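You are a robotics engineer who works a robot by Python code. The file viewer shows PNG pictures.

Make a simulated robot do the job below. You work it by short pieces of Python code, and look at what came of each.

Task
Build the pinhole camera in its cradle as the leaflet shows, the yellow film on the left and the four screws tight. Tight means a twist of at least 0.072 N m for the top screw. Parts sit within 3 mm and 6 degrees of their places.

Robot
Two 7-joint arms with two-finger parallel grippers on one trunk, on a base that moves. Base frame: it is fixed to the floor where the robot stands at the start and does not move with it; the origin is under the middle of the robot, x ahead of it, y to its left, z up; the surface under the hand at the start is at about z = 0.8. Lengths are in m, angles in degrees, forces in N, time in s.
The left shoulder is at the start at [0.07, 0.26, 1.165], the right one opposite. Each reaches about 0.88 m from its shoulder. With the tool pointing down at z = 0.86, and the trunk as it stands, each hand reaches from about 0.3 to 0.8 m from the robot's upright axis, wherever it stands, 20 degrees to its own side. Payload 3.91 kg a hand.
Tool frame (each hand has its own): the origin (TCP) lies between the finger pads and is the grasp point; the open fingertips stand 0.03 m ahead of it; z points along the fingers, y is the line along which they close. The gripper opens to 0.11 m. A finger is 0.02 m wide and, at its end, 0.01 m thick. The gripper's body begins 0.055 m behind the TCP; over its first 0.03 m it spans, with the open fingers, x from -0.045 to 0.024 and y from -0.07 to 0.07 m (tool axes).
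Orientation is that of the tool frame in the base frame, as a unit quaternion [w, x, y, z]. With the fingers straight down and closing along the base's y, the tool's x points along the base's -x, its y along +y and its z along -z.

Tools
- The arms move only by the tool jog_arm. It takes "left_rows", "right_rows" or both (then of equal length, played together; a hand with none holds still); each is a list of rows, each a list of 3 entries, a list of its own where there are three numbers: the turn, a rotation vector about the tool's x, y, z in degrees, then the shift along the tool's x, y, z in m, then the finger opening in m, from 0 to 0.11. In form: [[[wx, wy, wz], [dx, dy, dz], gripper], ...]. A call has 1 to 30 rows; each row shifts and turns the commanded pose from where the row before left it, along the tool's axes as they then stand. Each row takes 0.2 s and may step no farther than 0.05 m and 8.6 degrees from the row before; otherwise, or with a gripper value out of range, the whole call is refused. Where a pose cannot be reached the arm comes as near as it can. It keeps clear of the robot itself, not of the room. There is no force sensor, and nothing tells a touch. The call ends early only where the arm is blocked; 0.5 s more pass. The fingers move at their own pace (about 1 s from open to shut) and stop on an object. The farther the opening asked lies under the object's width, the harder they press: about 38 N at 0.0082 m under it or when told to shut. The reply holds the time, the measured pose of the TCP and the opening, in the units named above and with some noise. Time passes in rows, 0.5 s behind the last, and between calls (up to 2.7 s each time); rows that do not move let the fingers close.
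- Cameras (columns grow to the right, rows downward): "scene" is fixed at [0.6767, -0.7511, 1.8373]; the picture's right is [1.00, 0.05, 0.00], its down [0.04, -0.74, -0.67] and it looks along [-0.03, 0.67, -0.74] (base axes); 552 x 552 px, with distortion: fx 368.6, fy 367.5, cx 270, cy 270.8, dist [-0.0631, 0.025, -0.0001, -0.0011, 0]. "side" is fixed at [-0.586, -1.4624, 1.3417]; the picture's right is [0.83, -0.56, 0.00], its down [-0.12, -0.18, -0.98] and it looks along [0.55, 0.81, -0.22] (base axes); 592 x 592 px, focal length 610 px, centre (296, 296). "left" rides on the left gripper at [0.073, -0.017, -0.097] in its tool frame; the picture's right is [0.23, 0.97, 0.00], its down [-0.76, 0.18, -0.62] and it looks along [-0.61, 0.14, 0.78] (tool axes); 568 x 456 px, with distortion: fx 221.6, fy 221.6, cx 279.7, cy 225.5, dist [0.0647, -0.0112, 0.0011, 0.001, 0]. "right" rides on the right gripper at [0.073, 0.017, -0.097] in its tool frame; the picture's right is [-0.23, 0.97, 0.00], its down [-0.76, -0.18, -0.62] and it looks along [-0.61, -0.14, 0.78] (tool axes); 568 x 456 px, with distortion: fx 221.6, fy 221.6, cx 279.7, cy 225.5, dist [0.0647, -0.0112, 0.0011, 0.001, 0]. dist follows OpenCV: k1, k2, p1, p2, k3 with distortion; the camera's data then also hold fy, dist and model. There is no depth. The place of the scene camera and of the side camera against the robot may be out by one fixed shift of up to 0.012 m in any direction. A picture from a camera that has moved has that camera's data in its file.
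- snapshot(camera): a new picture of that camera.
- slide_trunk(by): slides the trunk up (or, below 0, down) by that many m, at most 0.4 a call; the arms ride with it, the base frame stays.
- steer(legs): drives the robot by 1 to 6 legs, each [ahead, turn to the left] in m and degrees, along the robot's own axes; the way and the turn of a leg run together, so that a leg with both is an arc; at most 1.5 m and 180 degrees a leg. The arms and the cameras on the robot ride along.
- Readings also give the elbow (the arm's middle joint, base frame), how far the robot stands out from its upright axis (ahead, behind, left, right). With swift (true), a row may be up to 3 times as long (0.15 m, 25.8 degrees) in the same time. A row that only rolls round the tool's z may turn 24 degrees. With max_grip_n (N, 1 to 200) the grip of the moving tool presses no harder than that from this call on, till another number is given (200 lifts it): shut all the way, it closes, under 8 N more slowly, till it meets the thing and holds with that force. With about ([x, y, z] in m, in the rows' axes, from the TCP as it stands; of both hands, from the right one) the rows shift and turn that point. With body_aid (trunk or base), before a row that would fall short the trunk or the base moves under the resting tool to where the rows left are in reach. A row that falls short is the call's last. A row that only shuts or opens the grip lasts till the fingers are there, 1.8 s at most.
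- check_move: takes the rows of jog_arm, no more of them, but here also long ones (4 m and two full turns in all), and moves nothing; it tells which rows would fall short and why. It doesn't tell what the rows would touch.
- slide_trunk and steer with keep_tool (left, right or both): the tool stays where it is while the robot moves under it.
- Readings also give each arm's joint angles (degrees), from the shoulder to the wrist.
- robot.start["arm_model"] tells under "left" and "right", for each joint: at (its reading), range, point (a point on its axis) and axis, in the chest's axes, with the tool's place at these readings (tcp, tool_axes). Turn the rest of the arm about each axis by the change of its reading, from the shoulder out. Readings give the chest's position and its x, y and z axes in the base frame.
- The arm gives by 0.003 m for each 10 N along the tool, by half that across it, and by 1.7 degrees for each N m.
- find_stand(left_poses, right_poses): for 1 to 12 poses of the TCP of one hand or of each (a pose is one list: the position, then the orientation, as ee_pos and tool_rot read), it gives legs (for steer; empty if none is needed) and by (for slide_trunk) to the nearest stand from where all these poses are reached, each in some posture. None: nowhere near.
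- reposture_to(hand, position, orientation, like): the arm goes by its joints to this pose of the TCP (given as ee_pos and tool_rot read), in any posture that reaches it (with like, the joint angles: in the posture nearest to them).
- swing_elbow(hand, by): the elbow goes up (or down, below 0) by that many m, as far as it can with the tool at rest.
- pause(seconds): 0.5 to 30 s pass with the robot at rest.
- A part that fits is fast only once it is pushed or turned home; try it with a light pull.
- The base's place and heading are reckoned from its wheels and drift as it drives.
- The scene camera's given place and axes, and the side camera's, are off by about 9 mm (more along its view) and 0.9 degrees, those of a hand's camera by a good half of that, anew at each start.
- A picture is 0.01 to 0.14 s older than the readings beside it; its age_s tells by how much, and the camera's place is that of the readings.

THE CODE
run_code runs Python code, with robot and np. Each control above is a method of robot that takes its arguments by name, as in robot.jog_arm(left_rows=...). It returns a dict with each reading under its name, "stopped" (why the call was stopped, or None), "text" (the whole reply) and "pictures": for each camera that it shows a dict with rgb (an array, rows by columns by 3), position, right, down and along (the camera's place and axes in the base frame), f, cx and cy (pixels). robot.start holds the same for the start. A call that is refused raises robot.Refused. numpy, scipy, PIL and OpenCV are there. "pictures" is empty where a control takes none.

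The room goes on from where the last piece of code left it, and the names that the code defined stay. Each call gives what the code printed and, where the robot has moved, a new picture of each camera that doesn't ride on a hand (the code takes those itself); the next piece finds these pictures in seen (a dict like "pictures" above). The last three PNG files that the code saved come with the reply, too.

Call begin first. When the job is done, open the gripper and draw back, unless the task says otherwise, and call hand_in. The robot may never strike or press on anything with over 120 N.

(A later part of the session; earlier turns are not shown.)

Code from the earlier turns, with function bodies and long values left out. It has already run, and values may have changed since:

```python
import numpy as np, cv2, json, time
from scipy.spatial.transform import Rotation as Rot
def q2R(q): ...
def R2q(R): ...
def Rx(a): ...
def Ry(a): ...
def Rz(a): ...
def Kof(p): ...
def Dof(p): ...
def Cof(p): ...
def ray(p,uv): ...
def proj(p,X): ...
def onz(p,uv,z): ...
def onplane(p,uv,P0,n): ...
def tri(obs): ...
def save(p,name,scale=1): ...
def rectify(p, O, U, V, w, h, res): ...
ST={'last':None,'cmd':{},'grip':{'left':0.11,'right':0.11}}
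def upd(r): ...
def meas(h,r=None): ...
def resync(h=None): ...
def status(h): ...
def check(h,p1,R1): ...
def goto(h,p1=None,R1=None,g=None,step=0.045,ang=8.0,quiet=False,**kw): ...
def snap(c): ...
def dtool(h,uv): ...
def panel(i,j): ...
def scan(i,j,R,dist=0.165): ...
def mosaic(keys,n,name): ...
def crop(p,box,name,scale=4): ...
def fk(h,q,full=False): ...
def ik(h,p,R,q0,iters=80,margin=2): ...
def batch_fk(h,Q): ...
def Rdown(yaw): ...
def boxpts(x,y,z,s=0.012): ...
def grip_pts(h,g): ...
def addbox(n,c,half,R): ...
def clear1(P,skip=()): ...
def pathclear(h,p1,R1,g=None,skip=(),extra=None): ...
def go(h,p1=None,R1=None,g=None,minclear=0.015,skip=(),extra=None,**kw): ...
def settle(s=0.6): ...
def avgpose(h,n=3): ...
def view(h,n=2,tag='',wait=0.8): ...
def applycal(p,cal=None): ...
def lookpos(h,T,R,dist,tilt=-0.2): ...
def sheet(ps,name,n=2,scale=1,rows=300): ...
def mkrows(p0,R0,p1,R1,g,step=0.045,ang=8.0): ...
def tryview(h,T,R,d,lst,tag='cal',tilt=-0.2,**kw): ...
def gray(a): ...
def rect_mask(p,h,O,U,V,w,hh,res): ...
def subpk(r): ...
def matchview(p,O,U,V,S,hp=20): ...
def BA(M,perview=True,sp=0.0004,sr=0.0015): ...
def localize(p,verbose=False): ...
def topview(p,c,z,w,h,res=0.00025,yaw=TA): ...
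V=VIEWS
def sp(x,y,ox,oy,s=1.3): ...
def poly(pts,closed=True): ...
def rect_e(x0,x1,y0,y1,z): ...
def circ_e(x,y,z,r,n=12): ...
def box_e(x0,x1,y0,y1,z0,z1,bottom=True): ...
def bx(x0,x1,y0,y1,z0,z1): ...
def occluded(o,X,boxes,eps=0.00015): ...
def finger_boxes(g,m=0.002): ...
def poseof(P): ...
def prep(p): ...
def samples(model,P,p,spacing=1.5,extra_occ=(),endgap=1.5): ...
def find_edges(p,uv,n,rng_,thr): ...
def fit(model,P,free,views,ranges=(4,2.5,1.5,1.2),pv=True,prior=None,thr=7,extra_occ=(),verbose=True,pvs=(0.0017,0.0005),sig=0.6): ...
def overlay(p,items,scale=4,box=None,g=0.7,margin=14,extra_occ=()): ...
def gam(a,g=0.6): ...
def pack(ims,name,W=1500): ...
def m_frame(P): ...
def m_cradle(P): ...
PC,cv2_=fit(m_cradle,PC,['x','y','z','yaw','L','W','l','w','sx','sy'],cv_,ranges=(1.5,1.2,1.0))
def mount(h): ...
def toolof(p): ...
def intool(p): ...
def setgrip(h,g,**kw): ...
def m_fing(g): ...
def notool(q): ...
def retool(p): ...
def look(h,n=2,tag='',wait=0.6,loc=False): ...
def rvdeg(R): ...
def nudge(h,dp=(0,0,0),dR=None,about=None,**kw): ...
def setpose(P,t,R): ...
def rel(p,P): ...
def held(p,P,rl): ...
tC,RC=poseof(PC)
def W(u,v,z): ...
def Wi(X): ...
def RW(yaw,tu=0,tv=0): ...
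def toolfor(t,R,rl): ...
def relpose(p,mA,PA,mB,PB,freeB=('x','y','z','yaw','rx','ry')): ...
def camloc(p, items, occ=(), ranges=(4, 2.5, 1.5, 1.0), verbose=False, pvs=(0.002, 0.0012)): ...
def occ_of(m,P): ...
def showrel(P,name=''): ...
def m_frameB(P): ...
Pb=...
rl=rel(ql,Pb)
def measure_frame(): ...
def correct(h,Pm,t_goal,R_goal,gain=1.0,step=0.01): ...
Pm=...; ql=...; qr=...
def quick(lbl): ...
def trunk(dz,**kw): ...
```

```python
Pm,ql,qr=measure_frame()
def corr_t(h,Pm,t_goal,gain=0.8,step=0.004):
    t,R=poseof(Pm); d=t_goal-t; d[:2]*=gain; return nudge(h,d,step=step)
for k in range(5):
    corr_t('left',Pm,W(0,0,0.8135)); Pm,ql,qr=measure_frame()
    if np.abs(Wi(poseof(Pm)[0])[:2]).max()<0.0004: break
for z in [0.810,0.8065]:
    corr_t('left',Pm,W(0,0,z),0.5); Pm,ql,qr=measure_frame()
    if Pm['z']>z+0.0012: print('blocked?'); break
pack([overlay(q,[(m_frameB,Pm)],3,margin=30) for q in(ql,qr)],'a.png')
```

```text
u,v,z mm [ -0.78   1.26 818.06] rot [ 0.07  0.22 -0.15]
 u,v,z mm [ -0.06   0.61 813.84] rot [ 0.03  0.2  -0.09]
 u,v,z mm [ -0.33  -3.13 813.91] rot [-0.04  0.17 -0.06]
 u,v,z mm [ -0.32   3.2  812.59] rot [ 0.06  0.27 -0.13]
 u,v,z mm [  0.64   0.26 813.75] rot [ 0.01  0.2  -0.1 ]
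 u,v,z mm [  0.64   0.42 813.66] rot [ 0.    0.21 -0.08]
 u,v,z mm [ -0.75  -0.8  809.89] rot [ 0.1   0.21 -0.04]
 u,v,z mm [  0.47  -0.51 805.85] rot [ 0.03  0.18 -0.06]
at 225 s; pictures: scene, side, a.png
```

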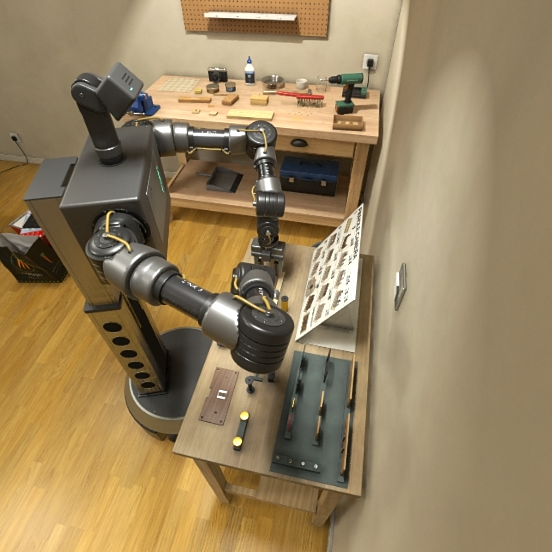

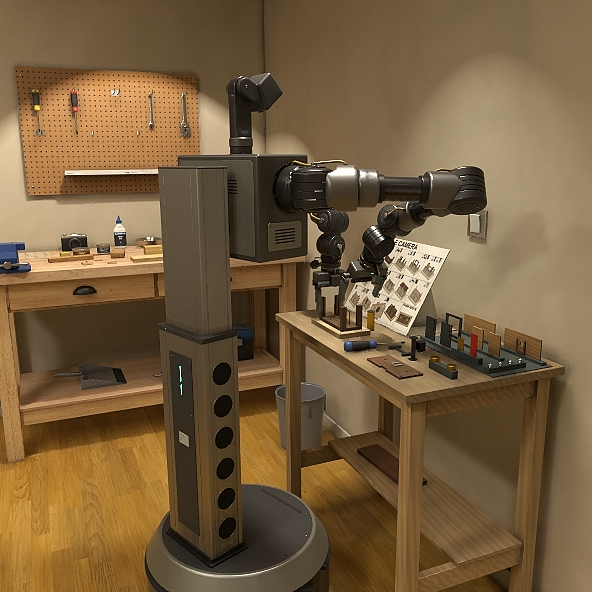

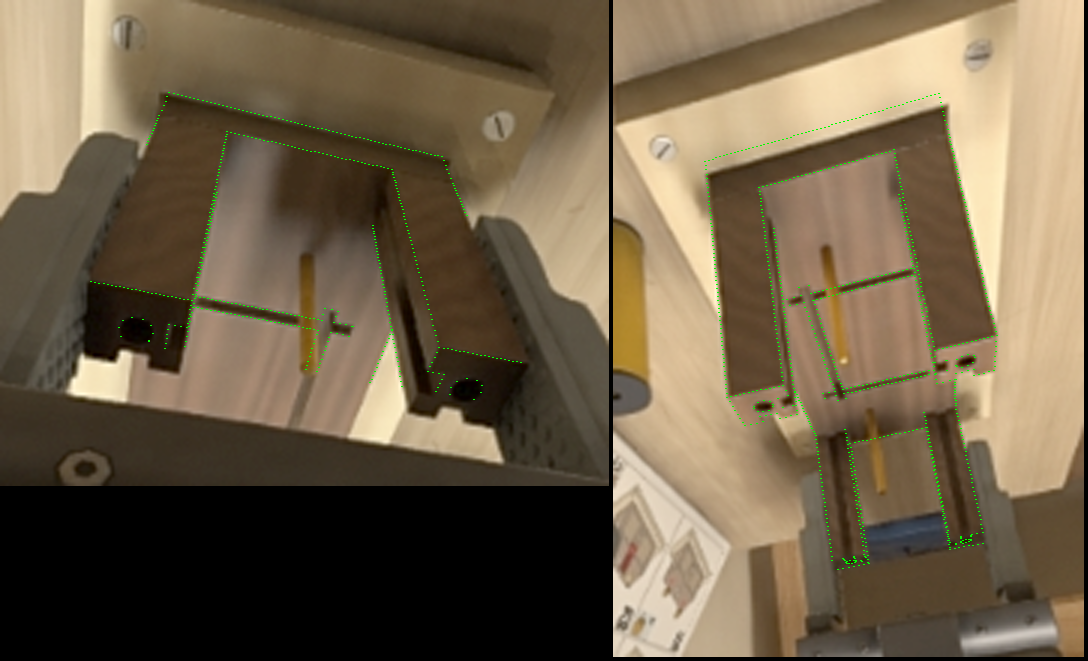

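```python
def measure_frame():
    a=look('left'); b=look('right',wait=0); Ph=held(a,Pb,rl)
    ql=camloc(a,[(m_cradle,PC)],[occ_of(m_frame,Ph)]); qr=camloc(b,[(m_cradle,PC)],[occ_of(m_frame,Ph)])
    Pm,_=fit(m_frame,held(ql,Pb,rl),['x','y','z','yaw','rx','ry'],[ql,qr],pv=False,verbose=False,ranges=(2.5,1.5,1),extra_occ=[occ_of(m_cradle,PC)]); showrel(Pm); return Pm,ql,qr
for k in range(3):
    nudge('left',(0,0,-0.0017)); Pm,ql,qr=measure_frame()
```

```text
u,v,z mm [  0.69  -0.32 804.06] rot [ 0.03  0.25 -0.07]
 u,v,z mm [  0.31  -0.49 803.47] rot [ 0.02  0.04 -0.05]
 u,v,z mm [  0.34  -0.44 803.42] rot [ 0.05  0.01 -0.02]
at 229 s; pictures: scene, side
```

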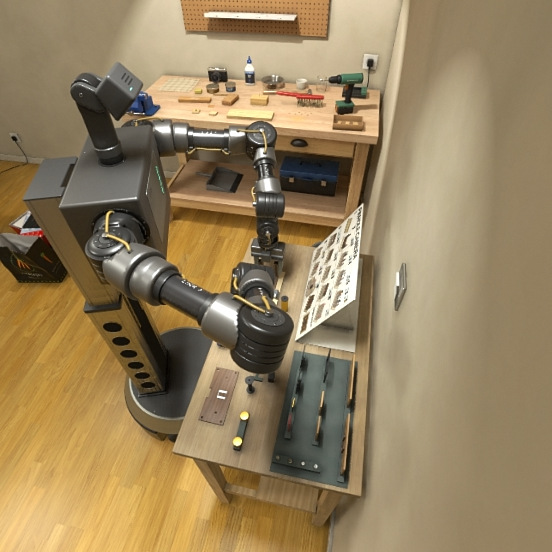

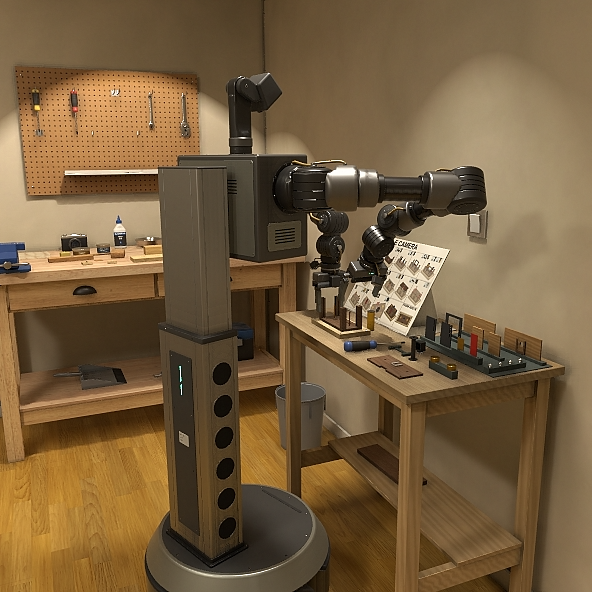

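```python
nudge('left',(0,0,0.0015)); setgrip('left',0.10)
nudge('left',(0,0,0.09),step=0.02)
addbox('frame',W(0,0,0.845),[0.037,0.085,0.045],RC)
FV=[look('left',loc=True),look('right',loc=True,wait=0)]
go('left',W(0,0.25,1.03),quiet=True)
go('right',W(0.03,-0.2,1.03),RW(90),quiet=True)
RV=[]
for T,R,d in [((0.70,-0.24,0.83),RW(90),0.25),((0.78,-0.26,0.83),RW(90),0.26),((0.78,-0.38,0.83),RW(90),0.26),((0.72,-0.44,0.83),RW(90),0.24),
              ((0.76,-0.42,0.83),RW(180,0,-30),0.26),((0.79,-0.27,0.83),RW(180,0,-30),0.26),((0.80,-0.34,0.83),RW(180,0,-45),0.30),
              ((0.76,-0.26,0.83),RW(270),0.26),((0.76,-0.41,0.83),RW(270),0.26),((0.72,-0.36,0.83),RW(180),0.26)]:
    tryview('right',T,R,d,RV,tag='rack')
for p in RV: localize(p); retool(p)
sheet(RV[:6],'a.png',2,1.3); sheet(RV[6:],'b.png',2,1.3)
```

```text
ok 109 [ 0.7113 -0.2176  0.978 ] [107.1, 46.2, -124.7, 115.6, -64.9, 1.3, 86.6]
ok 110 [ 0.7906 -0.2395  0.9878] [106.7, 43.4, -124.6, 96.0, -65.8, 9.6, 71.4]
ok 111 [ 0.7906 -0.3595  0.9878] [108.9, 55.1, -127.9, 89.2, -67.7, 11.0, 53.2]
ok 112 [ 0.7321 -0.4158  0.9682] [110.5, 67.3, -129.2, 97.0, -68.9, 5.3, 48.5]
ok 113 [ 0.6648 -0.396   0.9556] [108.7, 87.7, -129.9, 131.6, -55.9, -39.0, -35.7]
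ok 114 [ 0.6948 -0.246   0.9556] [99.7, 48.9, -126.9, 135.2, -71.7, -44.9, 15.1]
skip right hand would fall short: row 2 (row 2: joint 3, 4 at its end (1 is at the shoulder); short by 0.013 m and 3.0 degrees; another posture of the arm reaches the last pos
ok 115 [ 0.7494 -0.2805  0.9878] [108.2, 52.4, -123.3, 104.8, -69.3, 6.1, -109.3]
ok 116 [ 0.7494 -0.4305  0.9878] [113.2, 66.1, -129.2, 92.0, -72.1, 8.7, -135.5]
ok 117 [ 0.6995 -0.3494  0.9878] [108.9, 66.3, -120.2, 112.5, -75.5, 1.9, -25.1]
at 258 s; pictures: scene, side, a.png, b.png
```

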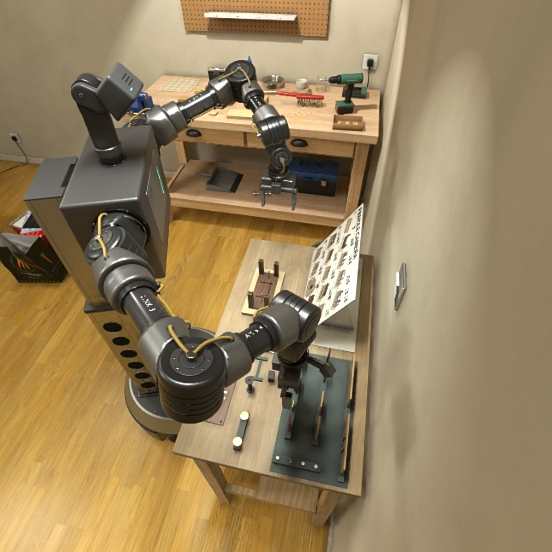

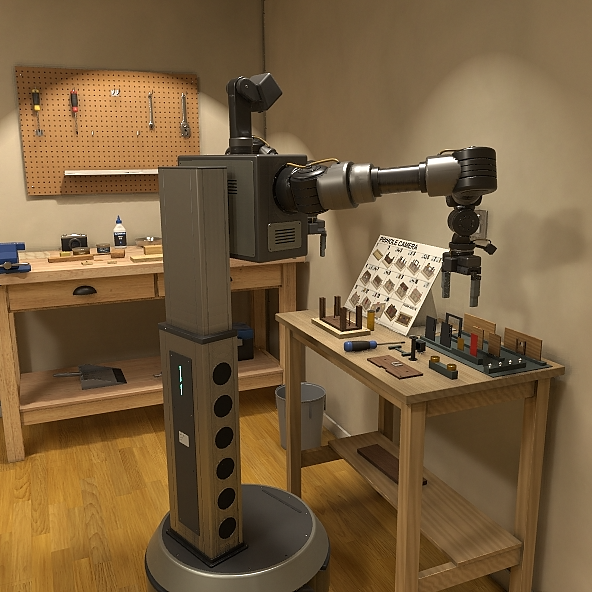

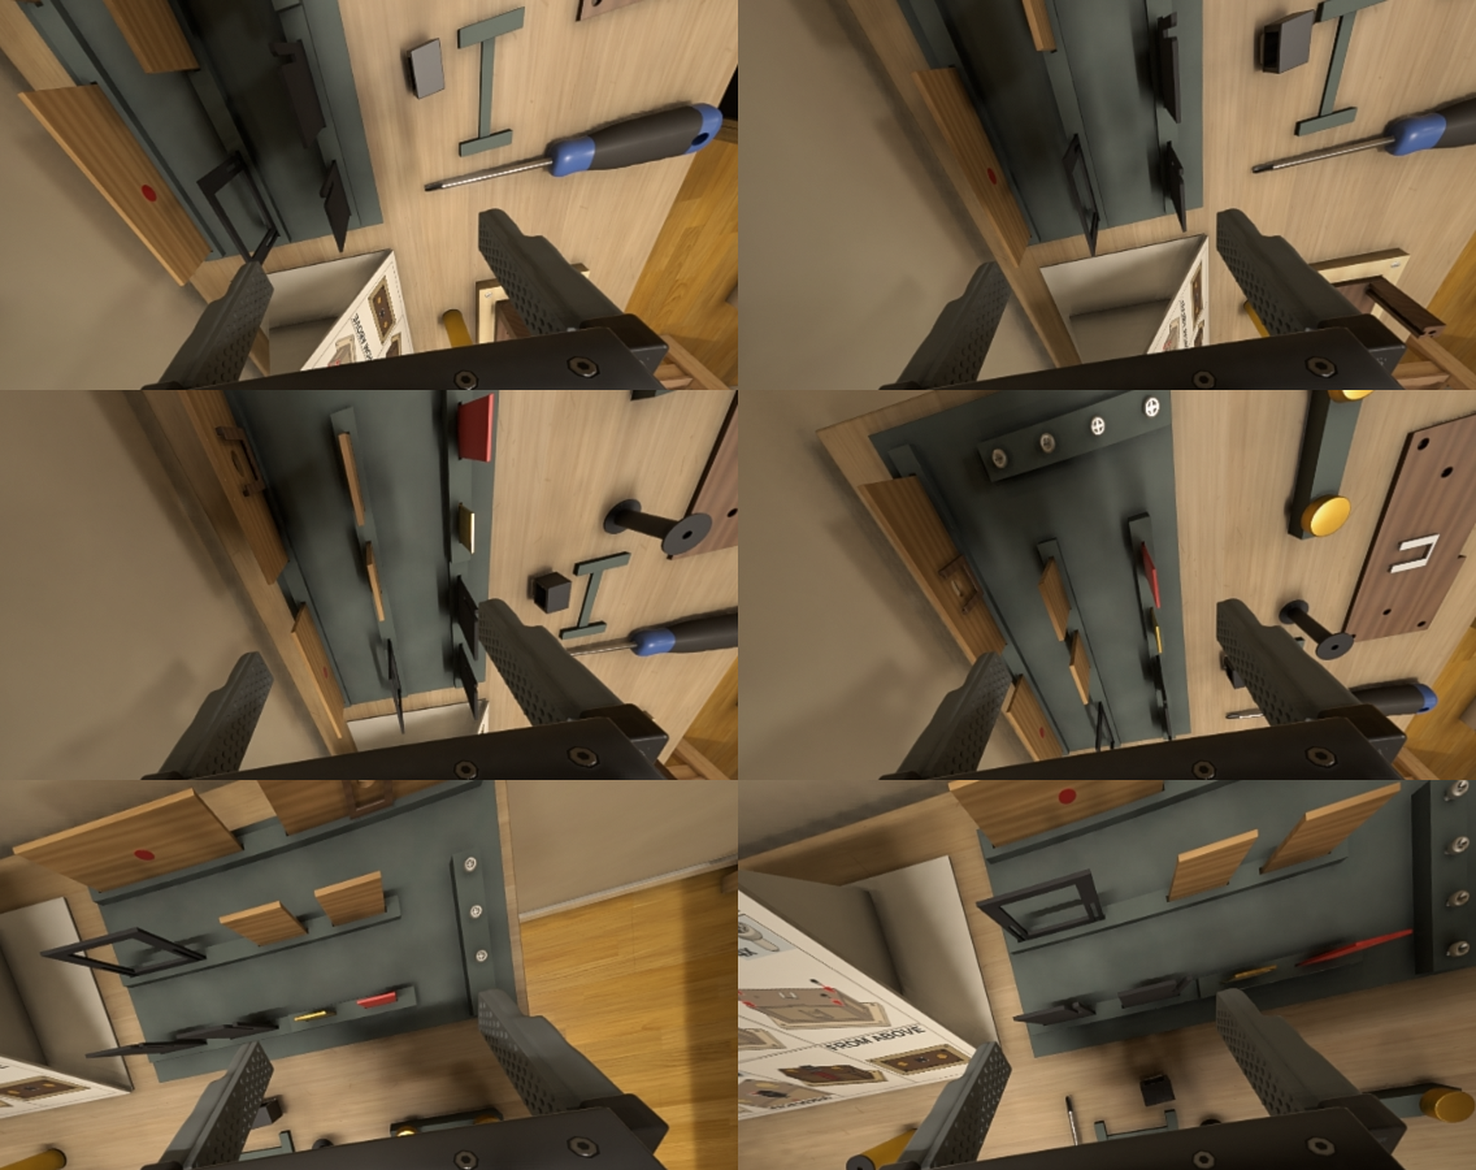

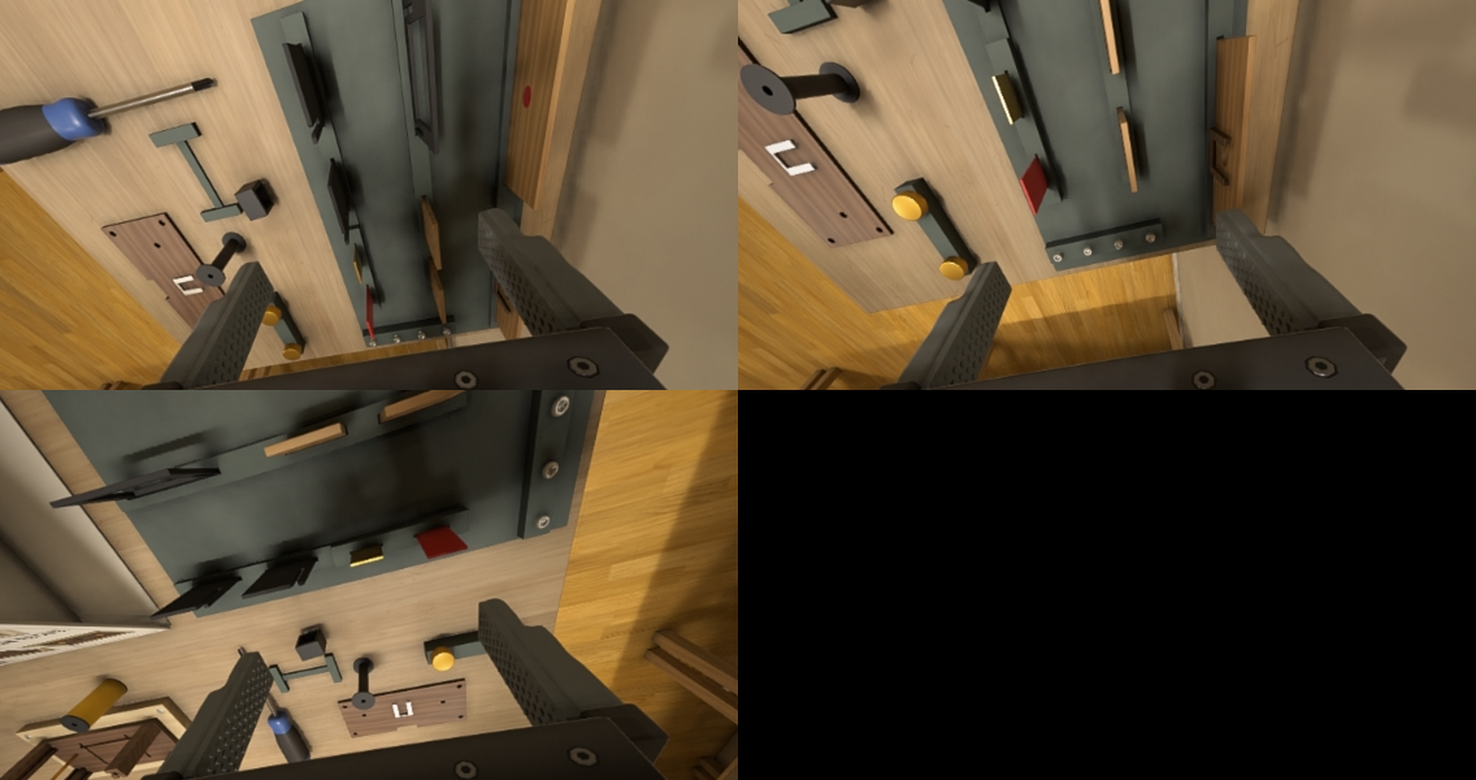

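```python
def grid(im,x0,y0,dx,dy,step=0.01,lab=2,col=(0,255,255)):
    # x0,y0: coordinate of pixel (0,0); dx,dy: per pixel
    im=np.ascontiguousarray(im); H,Wd=im.shape[:2]
    for k in range(-200,200):
        x=(k*step-x0)/dx; y=(k*step-y0)/dy
        if 0<=x<Wd:
            cv2.line(im,(int(round(x)),0),(int(round(x)),7),col,1); cv2.line(im,(int(round(x)),H-7),(int(round(x)),H),col,1)
            if k%lab==0: cv2.putText(im,str(int(round(k*step*1000))),(int(x)-14,20),0,0.4,col,1)
        if 0<=y<H:
            cv2.line(im,(0,int(round(y))),(7,int(round(y))),col,1); cv2.line(im,(Wd-7,int(round(y))),(Wd,int(round(y))),col,1)
            if k%lab==0: cv2.putText(im,str(int(round(k*step*1000))),(9,int(y)+4),0,0.4,col,1)
    return im
def tv(p,u0,u1,v0,v1,z,res=0.0004,g=0.6,**k):
    return grid(gam(rectify(p,W(u1,v1,z),-RC[:,1],-RC[:,0],v1-v0,u1-u0,res),g),v1,u1,-res,-res,**k)
def fvw(p,u,v0,v1,z0,z1,res=0.0003,g=0.6,**k):
    return grid(gam(rectify(p,W(u,v1,z1),-RC[:,1],[0,0,-1],v1-v0,z1-z0,res),g),v1,z1,-res,-res,**k)
def svw(p,v,u0,u1,z0,z1,res=0.0003,g=0.6,**k):
    return grid(gam(rectify(p,W(u0,v,z1),RC[:,0],[0,0,-1],u1-u0,z1-z0,res),g),u0,z1,res,-res,**k)
pack([tv(V[i],-0.09,0.37,-0.58,-0.14,0.808,0.00062,0.5) for i in(110,111,112,115)],'a.png')
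```

```text
at 258 s; pictures: a.png
```

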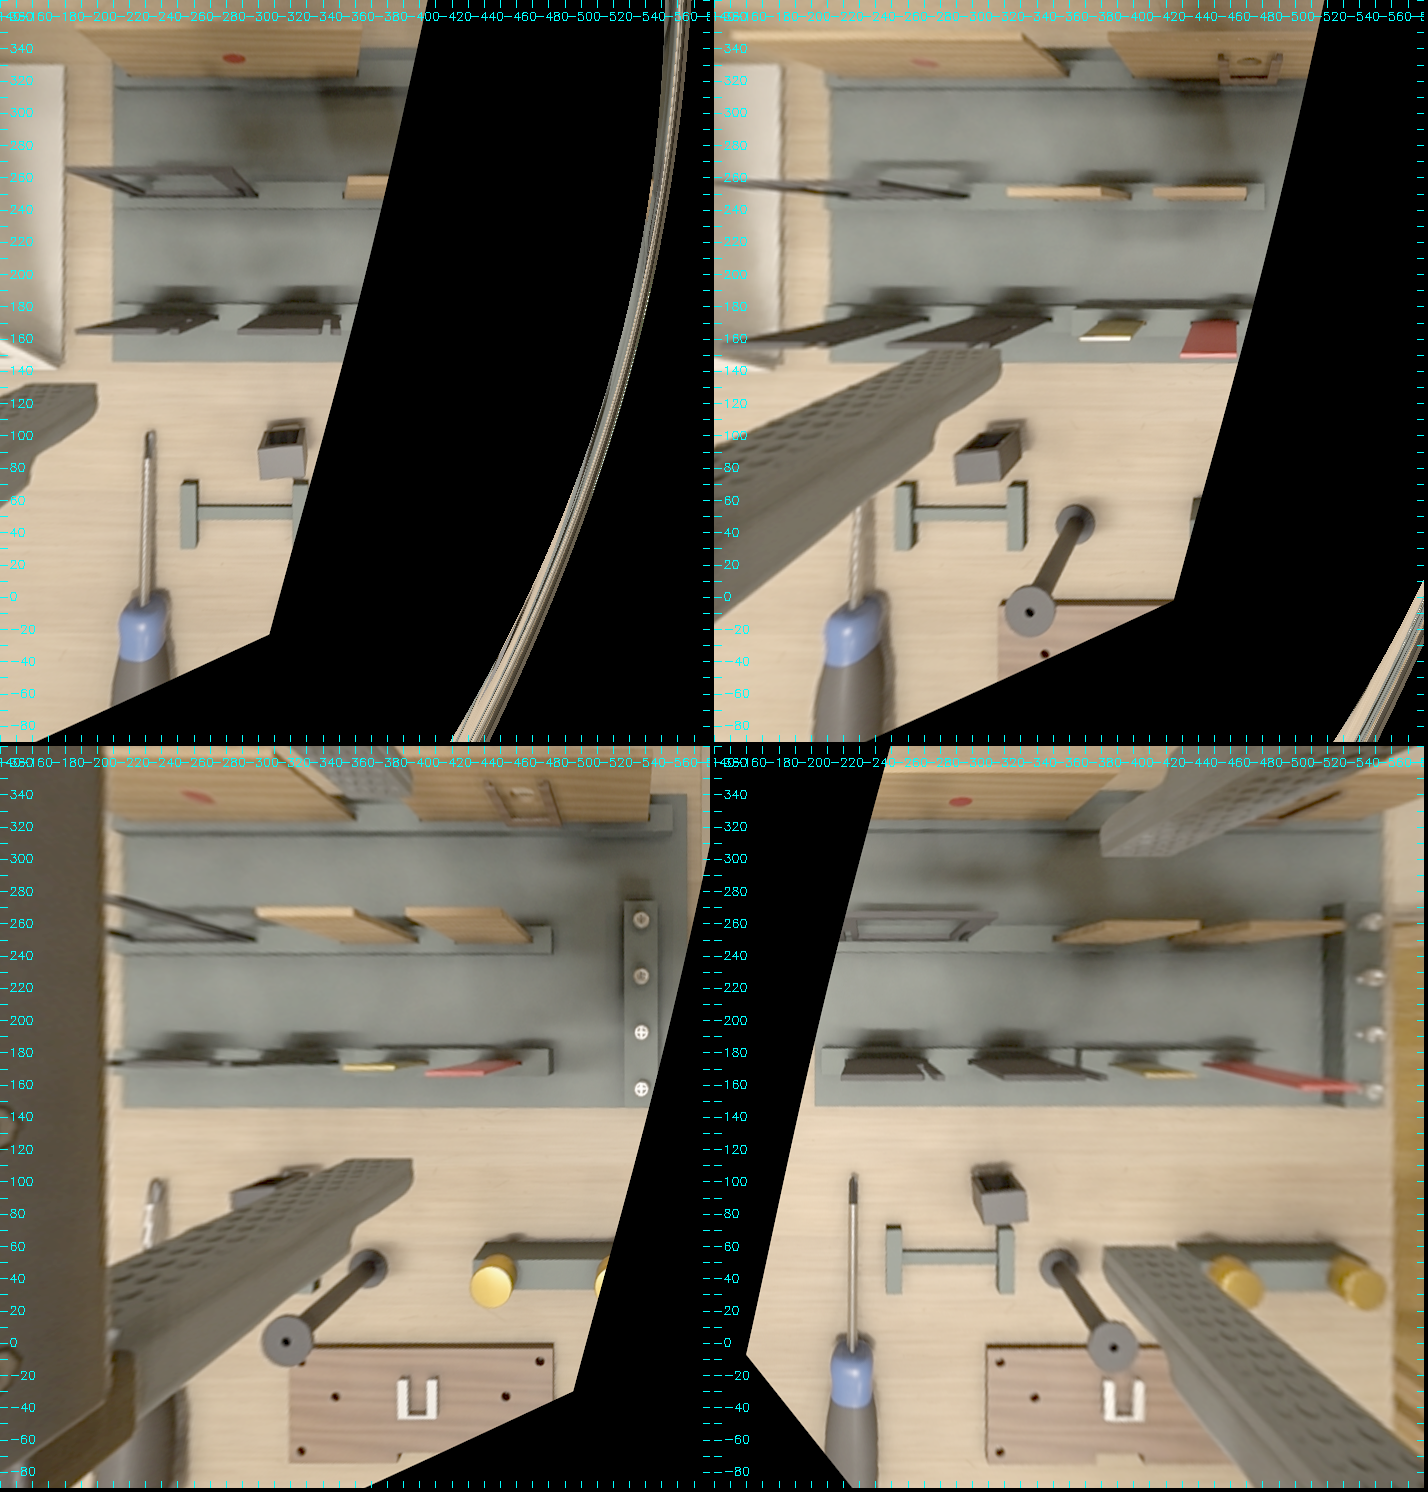

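```python
addbox('rack',W(0.25,-0.38,0.835),[0.105,0.185,0.043],RC)
addbox('small',W(0.02,-0.38,0.832),[0.1,0.17,0.035],RC)
for T,R,d,tl in [(W(0.175,-0.30,0.84),RW(180),0.25,-0.7),(W(0.175,-0.26,0.84),RW(150),0.25,-0.65),(W(0.175,-0.28,0.84),RW(180,0,-25),0.24,-0.2),(W(0.25,-0.28,0.84),RW(180,0,-28),0.24,-0.15),(W(0.25,-0.42,0.84),RW(180,0,-28),0.24,-0.15),(W(0.325,-0.44,0.84),RW(180,0,-30),0.24,-0.15),(W(0.325,-0.3,0.84),RW(180,0,-30),0.24,-0.15)]:
    tryview('right',T,R,d,RV,tag='rack',tilt=tl)
for p in RV[9:]: localize(p); retool(p)
pack([fvw(p,0.175,-0.49,-0.19,0.795,0.89,0.00042,0.45) for p in RV[9:12]+[V[117]]]+[fvw(p,0.25,-0.49,-0.19,0.795,0.89,0.00042,0.5) for p in RV[12:14]+[V[113],V[114]]]+[fvw(p,0.324,v0,v0+0.3,0.795,0.89,0.00042,0.6) for p,v0 in zip(RV[14:16],(-0.58,-0.48))],'a.png')
```

```text
ok 118 [ 0.7929 -0.2833  0.9465] [100.6, 48.3, -120.7, 91.6, -67.3, 6.2, -27.0]
ok 119 [ 0.7748 -0.2684  0.9514] [97.4, 49.4, -115.3, 96.1, -70.1, 2.6, 6.5]
ok 120 [ 0.6508 -0.2181  0.9542] [99.6, 40.1, -129.4, 141.2, -75.3, -42.0, 31.0]
ok 121 [ 0.7084 -0.2261  0.9463] [97.3, 45.5, -124.8, 129.5, -69.5, -41.5, 12.6]
ok 122 [ 0.6836 -0.3639  0.9463] [96.6, 78.3, -121.4, 129.0, -56.4, -39.9, -27.8]
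ok 123 [ 0.7503 -0.3962  0.9427] [94.8, 77.2, -118.7, 115.4, -48.7, -33.4, -40.4]
ok 124 [ 0.7751 -0.2584  0.9427] [91.9, 53.1, -116.3, 116.4, -61.9, -39.3, -10.6]
at 274 s; pictures: scene, side, a.png
```

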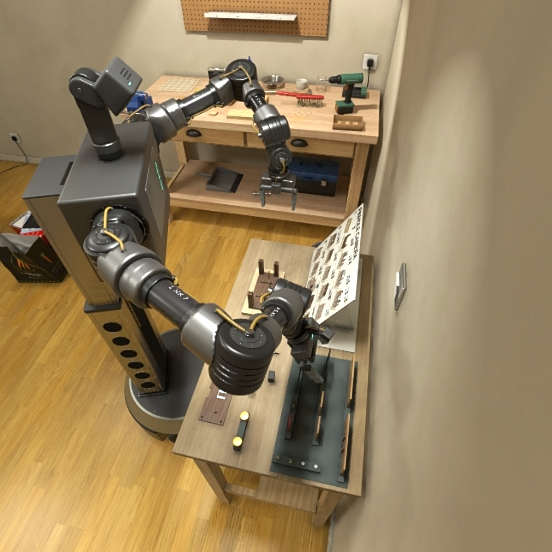

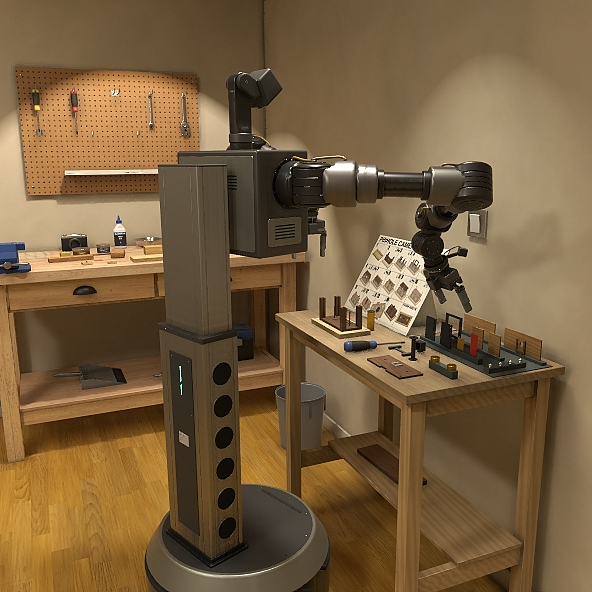

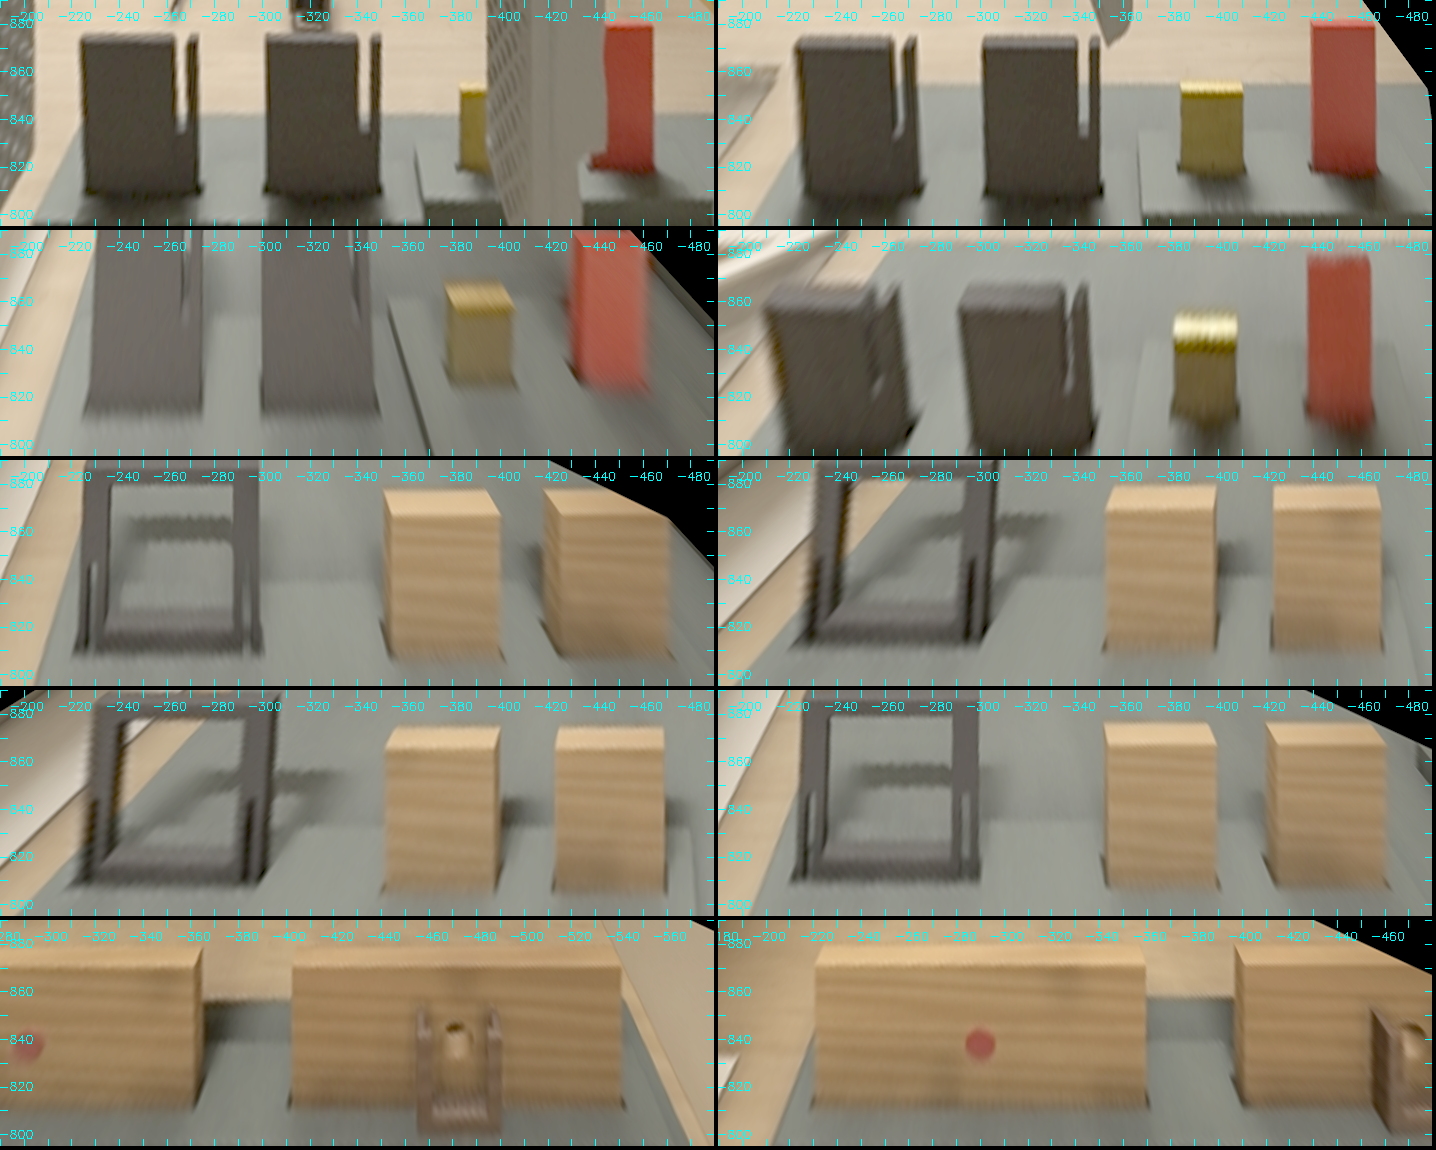

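```python
def prism(outline,t,skip=()):
    # outline in (y,z); thickness along x
    E=[]
    n=len(outline)
    for i in range(n):
        a,b=outline[i],outline[(i+1)%n]
        if i not in skip:
            for s in(1,-1): E.append((np.array([s*t/2,a[0],a[1]]),np.array([s*t/2,b[0],b[1]])))
        if i not in skip or (i-1)%n not in skip: E.append((np.array([t/2,a[0],a[1]]),np.array([-t/2,a[0],a[1]])))
    return E
# plates: origin at the middle of the TOP edge, z up
def m_plate(P):
    t,w,h=P['t'],P['w'],P['h']
    return prism([(-w/2,-h),(w/2,-h),(w/2,0),(-w/2,0)],t,() if P.get('bot',0) else (0,)),[bx(-t/2,t/2,-w/2,w/2,-h,0)]
def m_baffle(P):
    t,w,h,ny,nw,nd=[P[k] for k in('t','w','h','ny','nw','nd')]
    o=[(-w/2,-h),(w/2,-h),(w/2,0),(ny+nw/2,0),(ny+nw/2,-nd),(ny-nw/2,-nd),(ny-nw/2,0),(-w/2,0)]
    return prism(o,t,() if P.get('bot',0) else (0,)),[bx(-t/2,t/2,ny+nw/2,w/2,-h,0),bx(-t/2,t/2,-w/2,ny-nw/2,-h,0),bx(-t/2,t/2,-w/2,w/2,-h,-nd)]
def mkP(u,v,z,yaw=0,**k):
    X=W(u,v,z); return dict(x=X[0],y=X[1],z=z,yaw=PC['yaw']+yaw,rx=0,ry=0,**k)
PB=[]
rv=[p for p in RV]
for v in(-0.2485,-0.3255):
    P=mkP(0.1745,v,0.874,t=0.003,w=0.048,h=0.062,ny=-0.017,nw=0.0042,nd=0.036)
    P,_=fit(m_baffle,P,['x','y','z','ry'],rv,ranges=(3,2),thr=4,verbose=False)
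    P,qs=fit(m_baffle,P,['x','y','z','yaw','rx','ry','t','w','ny','nw','nd'],rv,ranges=(2,1.5,1),thr=4); showrel(P); PB.append(P)
pack([overlay(q,[(m_baffle,P) for P in PB],5,g=0.45) for q in qs if q['id'] in(109,115,118,119,120)],'a.png')
```

```text
fit n [86, 98, 87, 7, 156, 64, 67, 0, 112, 146, 138, 48, 68, 151, 0, 29] med px 0.356
  x=736.81(0.19)  y=-210.09(0.33)  z=875.58(0.54)  yaw=-10.50(0.13)  rx=-0.42(0.22)  ry=1.37(0.16)  t=2.24(0.09)  w=48.78(0.23)  ny=-17.07(0.15)  nw=4.03(0.20)  nd=39.06(0.75)
 u,v,z mm [ 176.28 -249.32  875.58] rot [-0.42  1.37 -0.31]
fit n [91, 93, 67, 75, 101, 50, 85, 11, 94, 147, 165, 53, 55, 76, 35, 30] med px 0.288
  x=722.41(0.19)  y=-284.57(0.23)  z=874.79(0.53)  yaw=-10.22(0.13)  rx=-0.02(0.15)  ry=0.03(0.17)  t=1.86(0.11)  w=49.14(0.18)  ny=-17.52(0.10)  nw=4.04(0.09)  nd=38.60(0.75)
 u,v,z mm [ 175.29 -325.17  874.79] rot [-0.02  0.03 -0.02]
at 274 s; pictures: none, as the robot has not moved
```

```python
def pack(ims,name,W=1500):
    rows=[[]]; w=0
    for im in ims:
        if w+im.shape[1]>W and rows[-1]: rows.append([]); w=0
        rows[-1].append(im); w+=im.shape[1]+4
    Wm=max(sum(i.shape[1]+4 for i in r) for r in rows); Hm=sum(max(i.shape[0] for i in r)+4 for r in rows); o=np.zeros((Hm,Wm,3),np.uint8); y=0
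    for r in rows:
        x=0
        for im in r: o[y:y+im.shape[0],x:x+im.shape[1]]=im; x+=im.shape[1]+4
        y+=max(i.shape[0] for i in r)+4
    save(o,name,min(1,1500/max(o.shape)))
def via(h,p1,R1,zs=1.0,g=None,extra=None,**kw):
    p0,R0=ST['cmd'][h]; p1=np.array(p1,float)
    if p0[2]<zs-1e-4: go(h,[p0[0],p0[1],zs],quiet=True,minclear=-1,step=0.03)
    go(h,[p1[0],p1[1],max(zs,p1[2])],R1,g,quiet=True,extra=extra)
    if p1[2]<zs: go(h,p1,R1,quiet=True,extra=extra,step=0.03,**kw)
def uv(du,dv,dz=0): return RC@np.array([du,dv,0])+np.array([0,0,dz])
P=PB[1]; t,R=poseof(P)
via('right',t+[0,0,0.045],RW(90),0.97,g=0.03,minclear=0.005)
p=look('right'); P2,_=fit(m_baffle,P,['x','y','z'],[p],pv=False,thr=4,ranges=(3,2,1),prior=dict(z=0.0007))
print('part in tool',rel(p,P2)[0]*1000)
pack([overlay(p,[(m_baffle,P2)],5,g=0.45,box=(200,40,400,260))],'a.png')
```

```text
fit n [112] med px 0.429
  x=724.60(0.23)  y=-281.45(0.61)  z=874.82(0.69)
part in tool [-2.3023 -1.2698 44.5729]
at 279 s; pictures: scene, side, a.png
```

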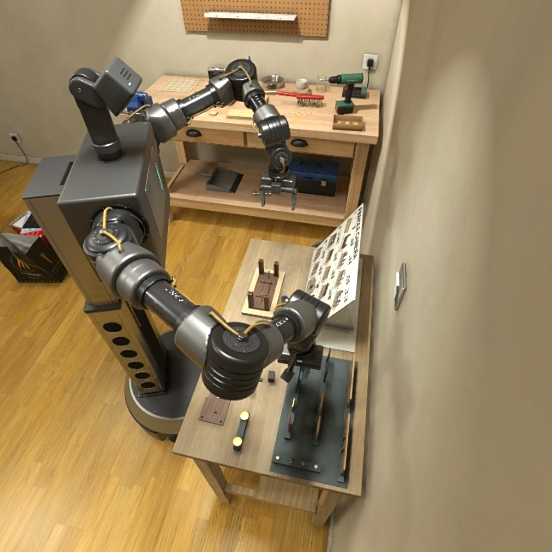

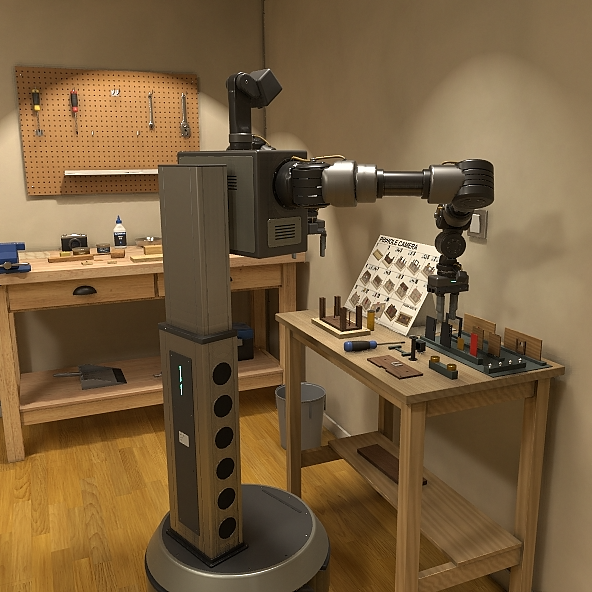

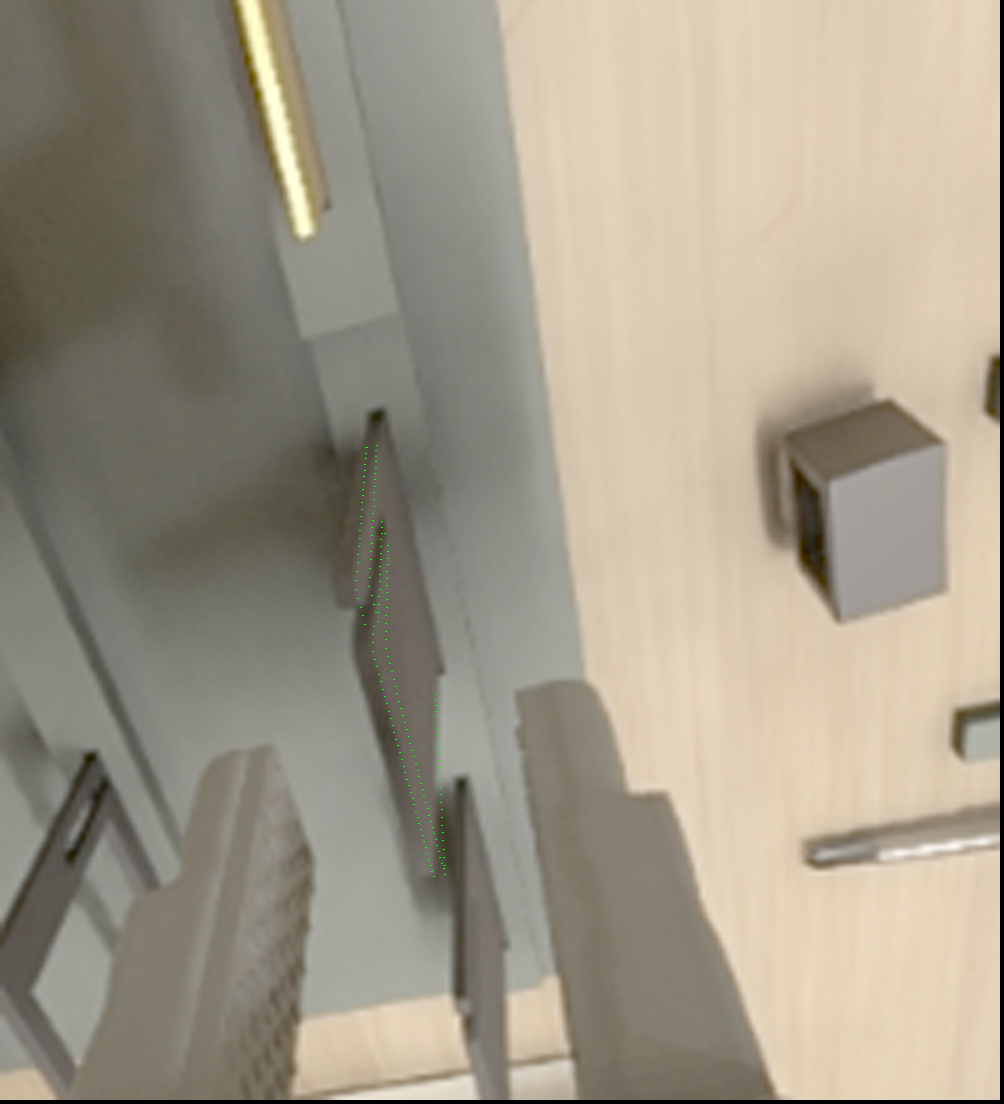

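```python
src=open('lib5.py').read()
src=src.replace("""    return ei[ok],ts[ok]
def find_edges(p,uv,n,rng_,thr):""","""    if P.get('sil',0):
        ok&=silside(P,p,X,(Bb-A)[ei],B)!=0
    return ei[ok],ts[ok]
def silside(P,p,X,D,B):
    t,R=poseof(P); o=(p['position']-t)@R; n=np.cross(X-o,D); n/=np.linalg.norm(n,axis=1)[:,None]+1e-12
    hp=occluded(o,o+(X+n*0.00025-o)*2,B,0); hm=occluded(o,o+(X-n*0.00025-o)*2,B,0)
    return hm.astype(int)-hp.astype(int)   # +1: outside lies along +n
def find_edges(p,uv,n,rng_,thr,pol=None):""")
src=src.replace("g=np.linalg.norm(prof[:,4:]-prof[:,:-4],axis=2); sc=s[2:-2]","""g=np.linalg.norm(prof[:,4:]-prof[:,:-4],axis=2); sc=s[2:-2]
    if pol is not None: g=np.maximum(((prof[:,4:]-prof[:,:-4])@pol[1])*pol[0][:,None],0)""")
src=src.replace("off,ok,st=find_edges(q,uv,n,rg,thr)","""pol=None
            if P.get('sil',0) and P.get('pol') is not None:
                t_,R_=poseof(P); sd_=silside(P,q,(X-t_)@R_,(B-A)[ei]@R_,model(P)[1]); n3=np.cross(X-q['position'],(B-A)[ei]); n3/=np.linalg.norm(n3,axis=1)[:,None]
                pol=(sd_*np.sign(((proj(q,X+n3*1e-4)-uv)*n).sum(1)),np.array(P['pol'],float))
            off,ok,st=find_edges(q,uv,n,rg,thr,pol)""")
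open('lib5.py','w').write(src); pk=pack; mc=m_cradle; exec(src); pack=pk; m_cradle=mc
DARK=(0.58,0.58,0.58)
rv=[q for q in RV if q['id'] in(109,110,111,114,115,117,118,119,120)]+[p]
for k in(0,1):
    P=dict(PB[k],sil=1,pol=DARK,t=0.003,ry=1.0,rx=0)
    P,qs=fit(m_baffle,P,['x','y','z','yaw','rx','ry','t','w','ny','nw','nd'],rv,ranges=(3,2,1.5,1),thr=3); showrel(P); PB[k]=P
pack([overlay(q,[(m_baffle,P) for P in PB],4,g=0.45) for q in qs if q['id'] in(109,115,118,119,120,p['id'])],'a.png')
print(rel(qs[-1]|dict(zip(('tcp','R'),toolof(qs[-1]))),PB[1])[0]*1000)
```

```text
fit n [61, 54, 42, 29, 61, 66, 89, 82, 71, 41] med px 0.09
  x=738.28(0.22)  y=-210.43(0.36)  z=877.15(0.61)  yaw=-10.15(0.13)  rx=0.04(0.23)  ry=2.63(0.16)  t=2.70(0.13)  w=47.98(0.26)  ny=-17.28(0.15)  nw=4.38(0.24)  nd=39.76(1.24)
 u,v,z mm [ 177.78 -249.39  877.15] rot [0.04 2.63 0.04]
fit n [19, 71, 36, 33, 51, 33, 84, 107, 23, 16] med px 0.098
  x=723.34(0.26)  y=-284.76(0.27)  z=876.33(0.68)  yaw=-10.05(0.17)  rx=0.07(0.17)  ry=2.77(0.25)  t=2.58(0.19)  w=48.85(0.21)  ny=-17.40(0.12)  nw=4.22(0.15)  nd=40.25(1.08)
 u,v,z mm [ 176.24 -325.2   876.33] rot [0.07 2.77 0.15]
[ 1.1906 -0.145  43.1308]
at 279 s; pictures: a.png
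```

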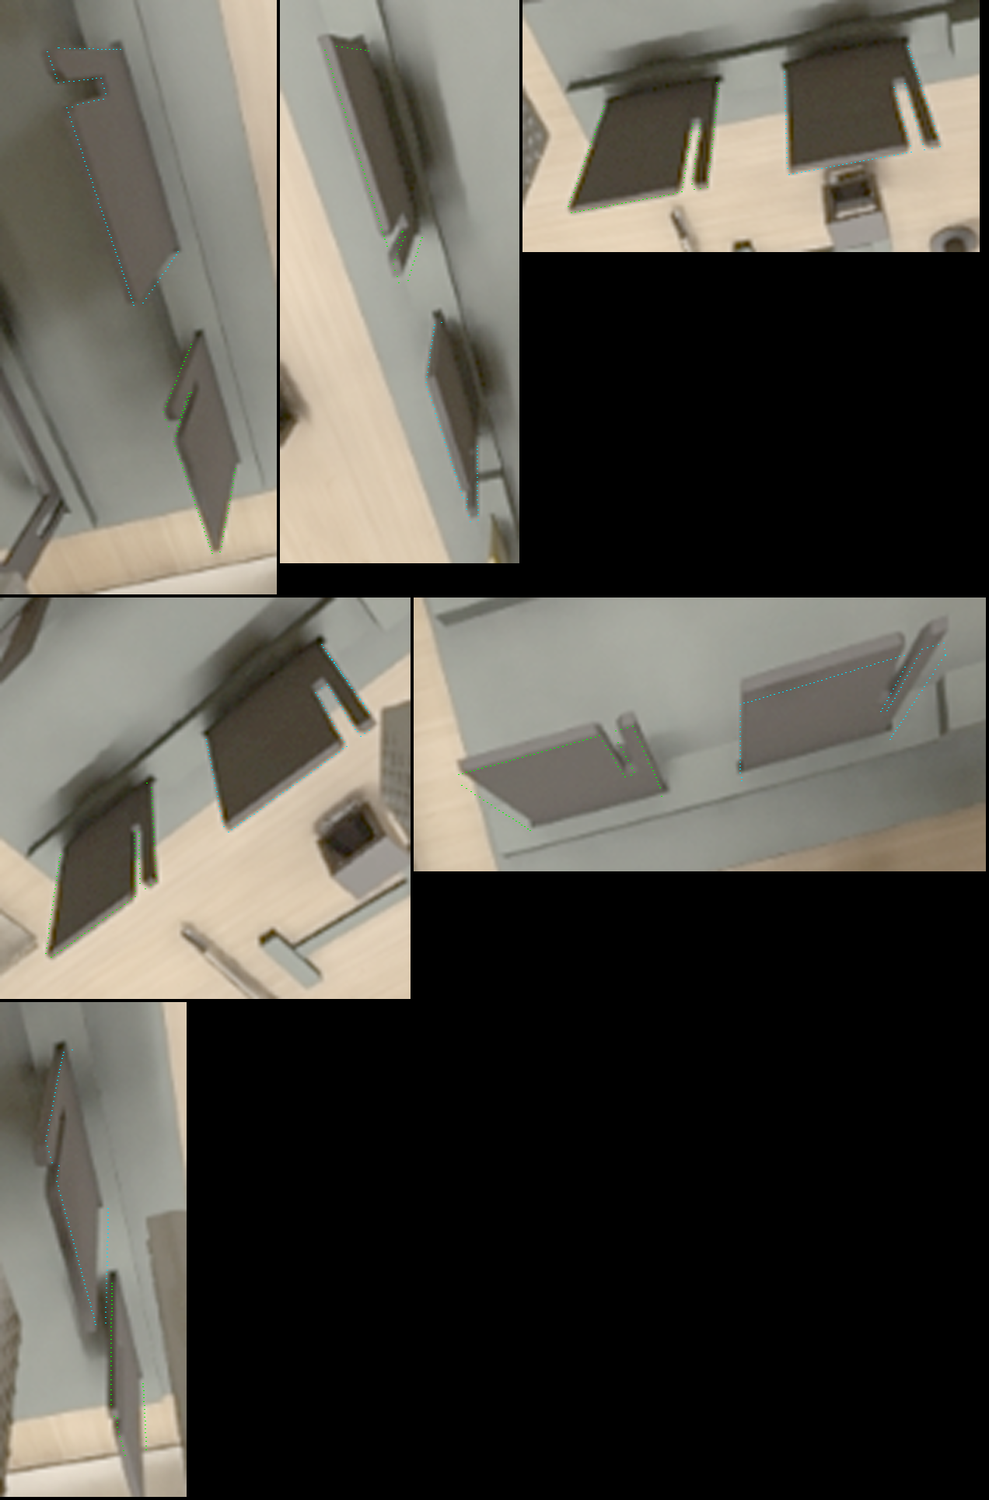

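```python
for k,v in((0,-0.2494),(1,-0.3255)):
    P=mkP(0.179,v,0.877,t=0.003,w=0.048,h=0.062,ny=-0.0173,nw=0.0043,nd=0.040,sil=1,pol=DARK); P['ry']=3.5
    P,qs=fit(m_baffle,P,['x','y','z','ry'],rv,ranges=(5,4,3),thr=3,verbose=False)
    P,qs=fit(m_baffle,P,['x','y','z','yaw','rx','ry','t','w','ny','nw','nd'],rv,ranges=(3,2,1.5,1),thr=3); showrel(P); PB[k]=P
pack([overlay(q,[(m_baffle,P) for P in PB],4,g=0.45) for q in qs if q['id'] in(115,120,p['id'])],'a.png')
print(rel(retool(qs[-1]),PB[1])[0]*1000)
```

```text
fit n [60, 54, 42, 38, 61, 66, 89, 81, 71, 41] med px 0.091
  x=738.64(0.22)  y=-210.78(0.35)  z=877.74(0.60)  yaw=-10.18(0.13)  rx=0.04(0.23)  ry=2.67(0.15)  t=2.77(0.12)  w=47.72(0.25)  ny=-17.21(0.16)  nw=4.42(0.24)  nd=39.71(1.25)
 u,v,z mm [ 178.2  -249.68  877.74] rot [0.04 2.67 0.02]
fit n [35, 58, 43, 34, 51, 64, 87, 107, 87, 55] med px 0.125
  x=725.34(0.21)  y=-284.97(0.25)  z=876.16(0.58)  yaw=-9.97(0.14)  rx=0.12(0.17)  ry=2.77(0.18)  t=2.79(0.15)  w=48.10(0.21)  ny=-17.14(0.12)  nw=4.31(0.15)  nd=40.04(1.04)
 u,v,z mm [ 178.24 -325.05  876.16] rot [0.11 2.77 0.23]
[ 0.6996 -3.4189 42.8561]
at 279 s; pictures: a.png
```

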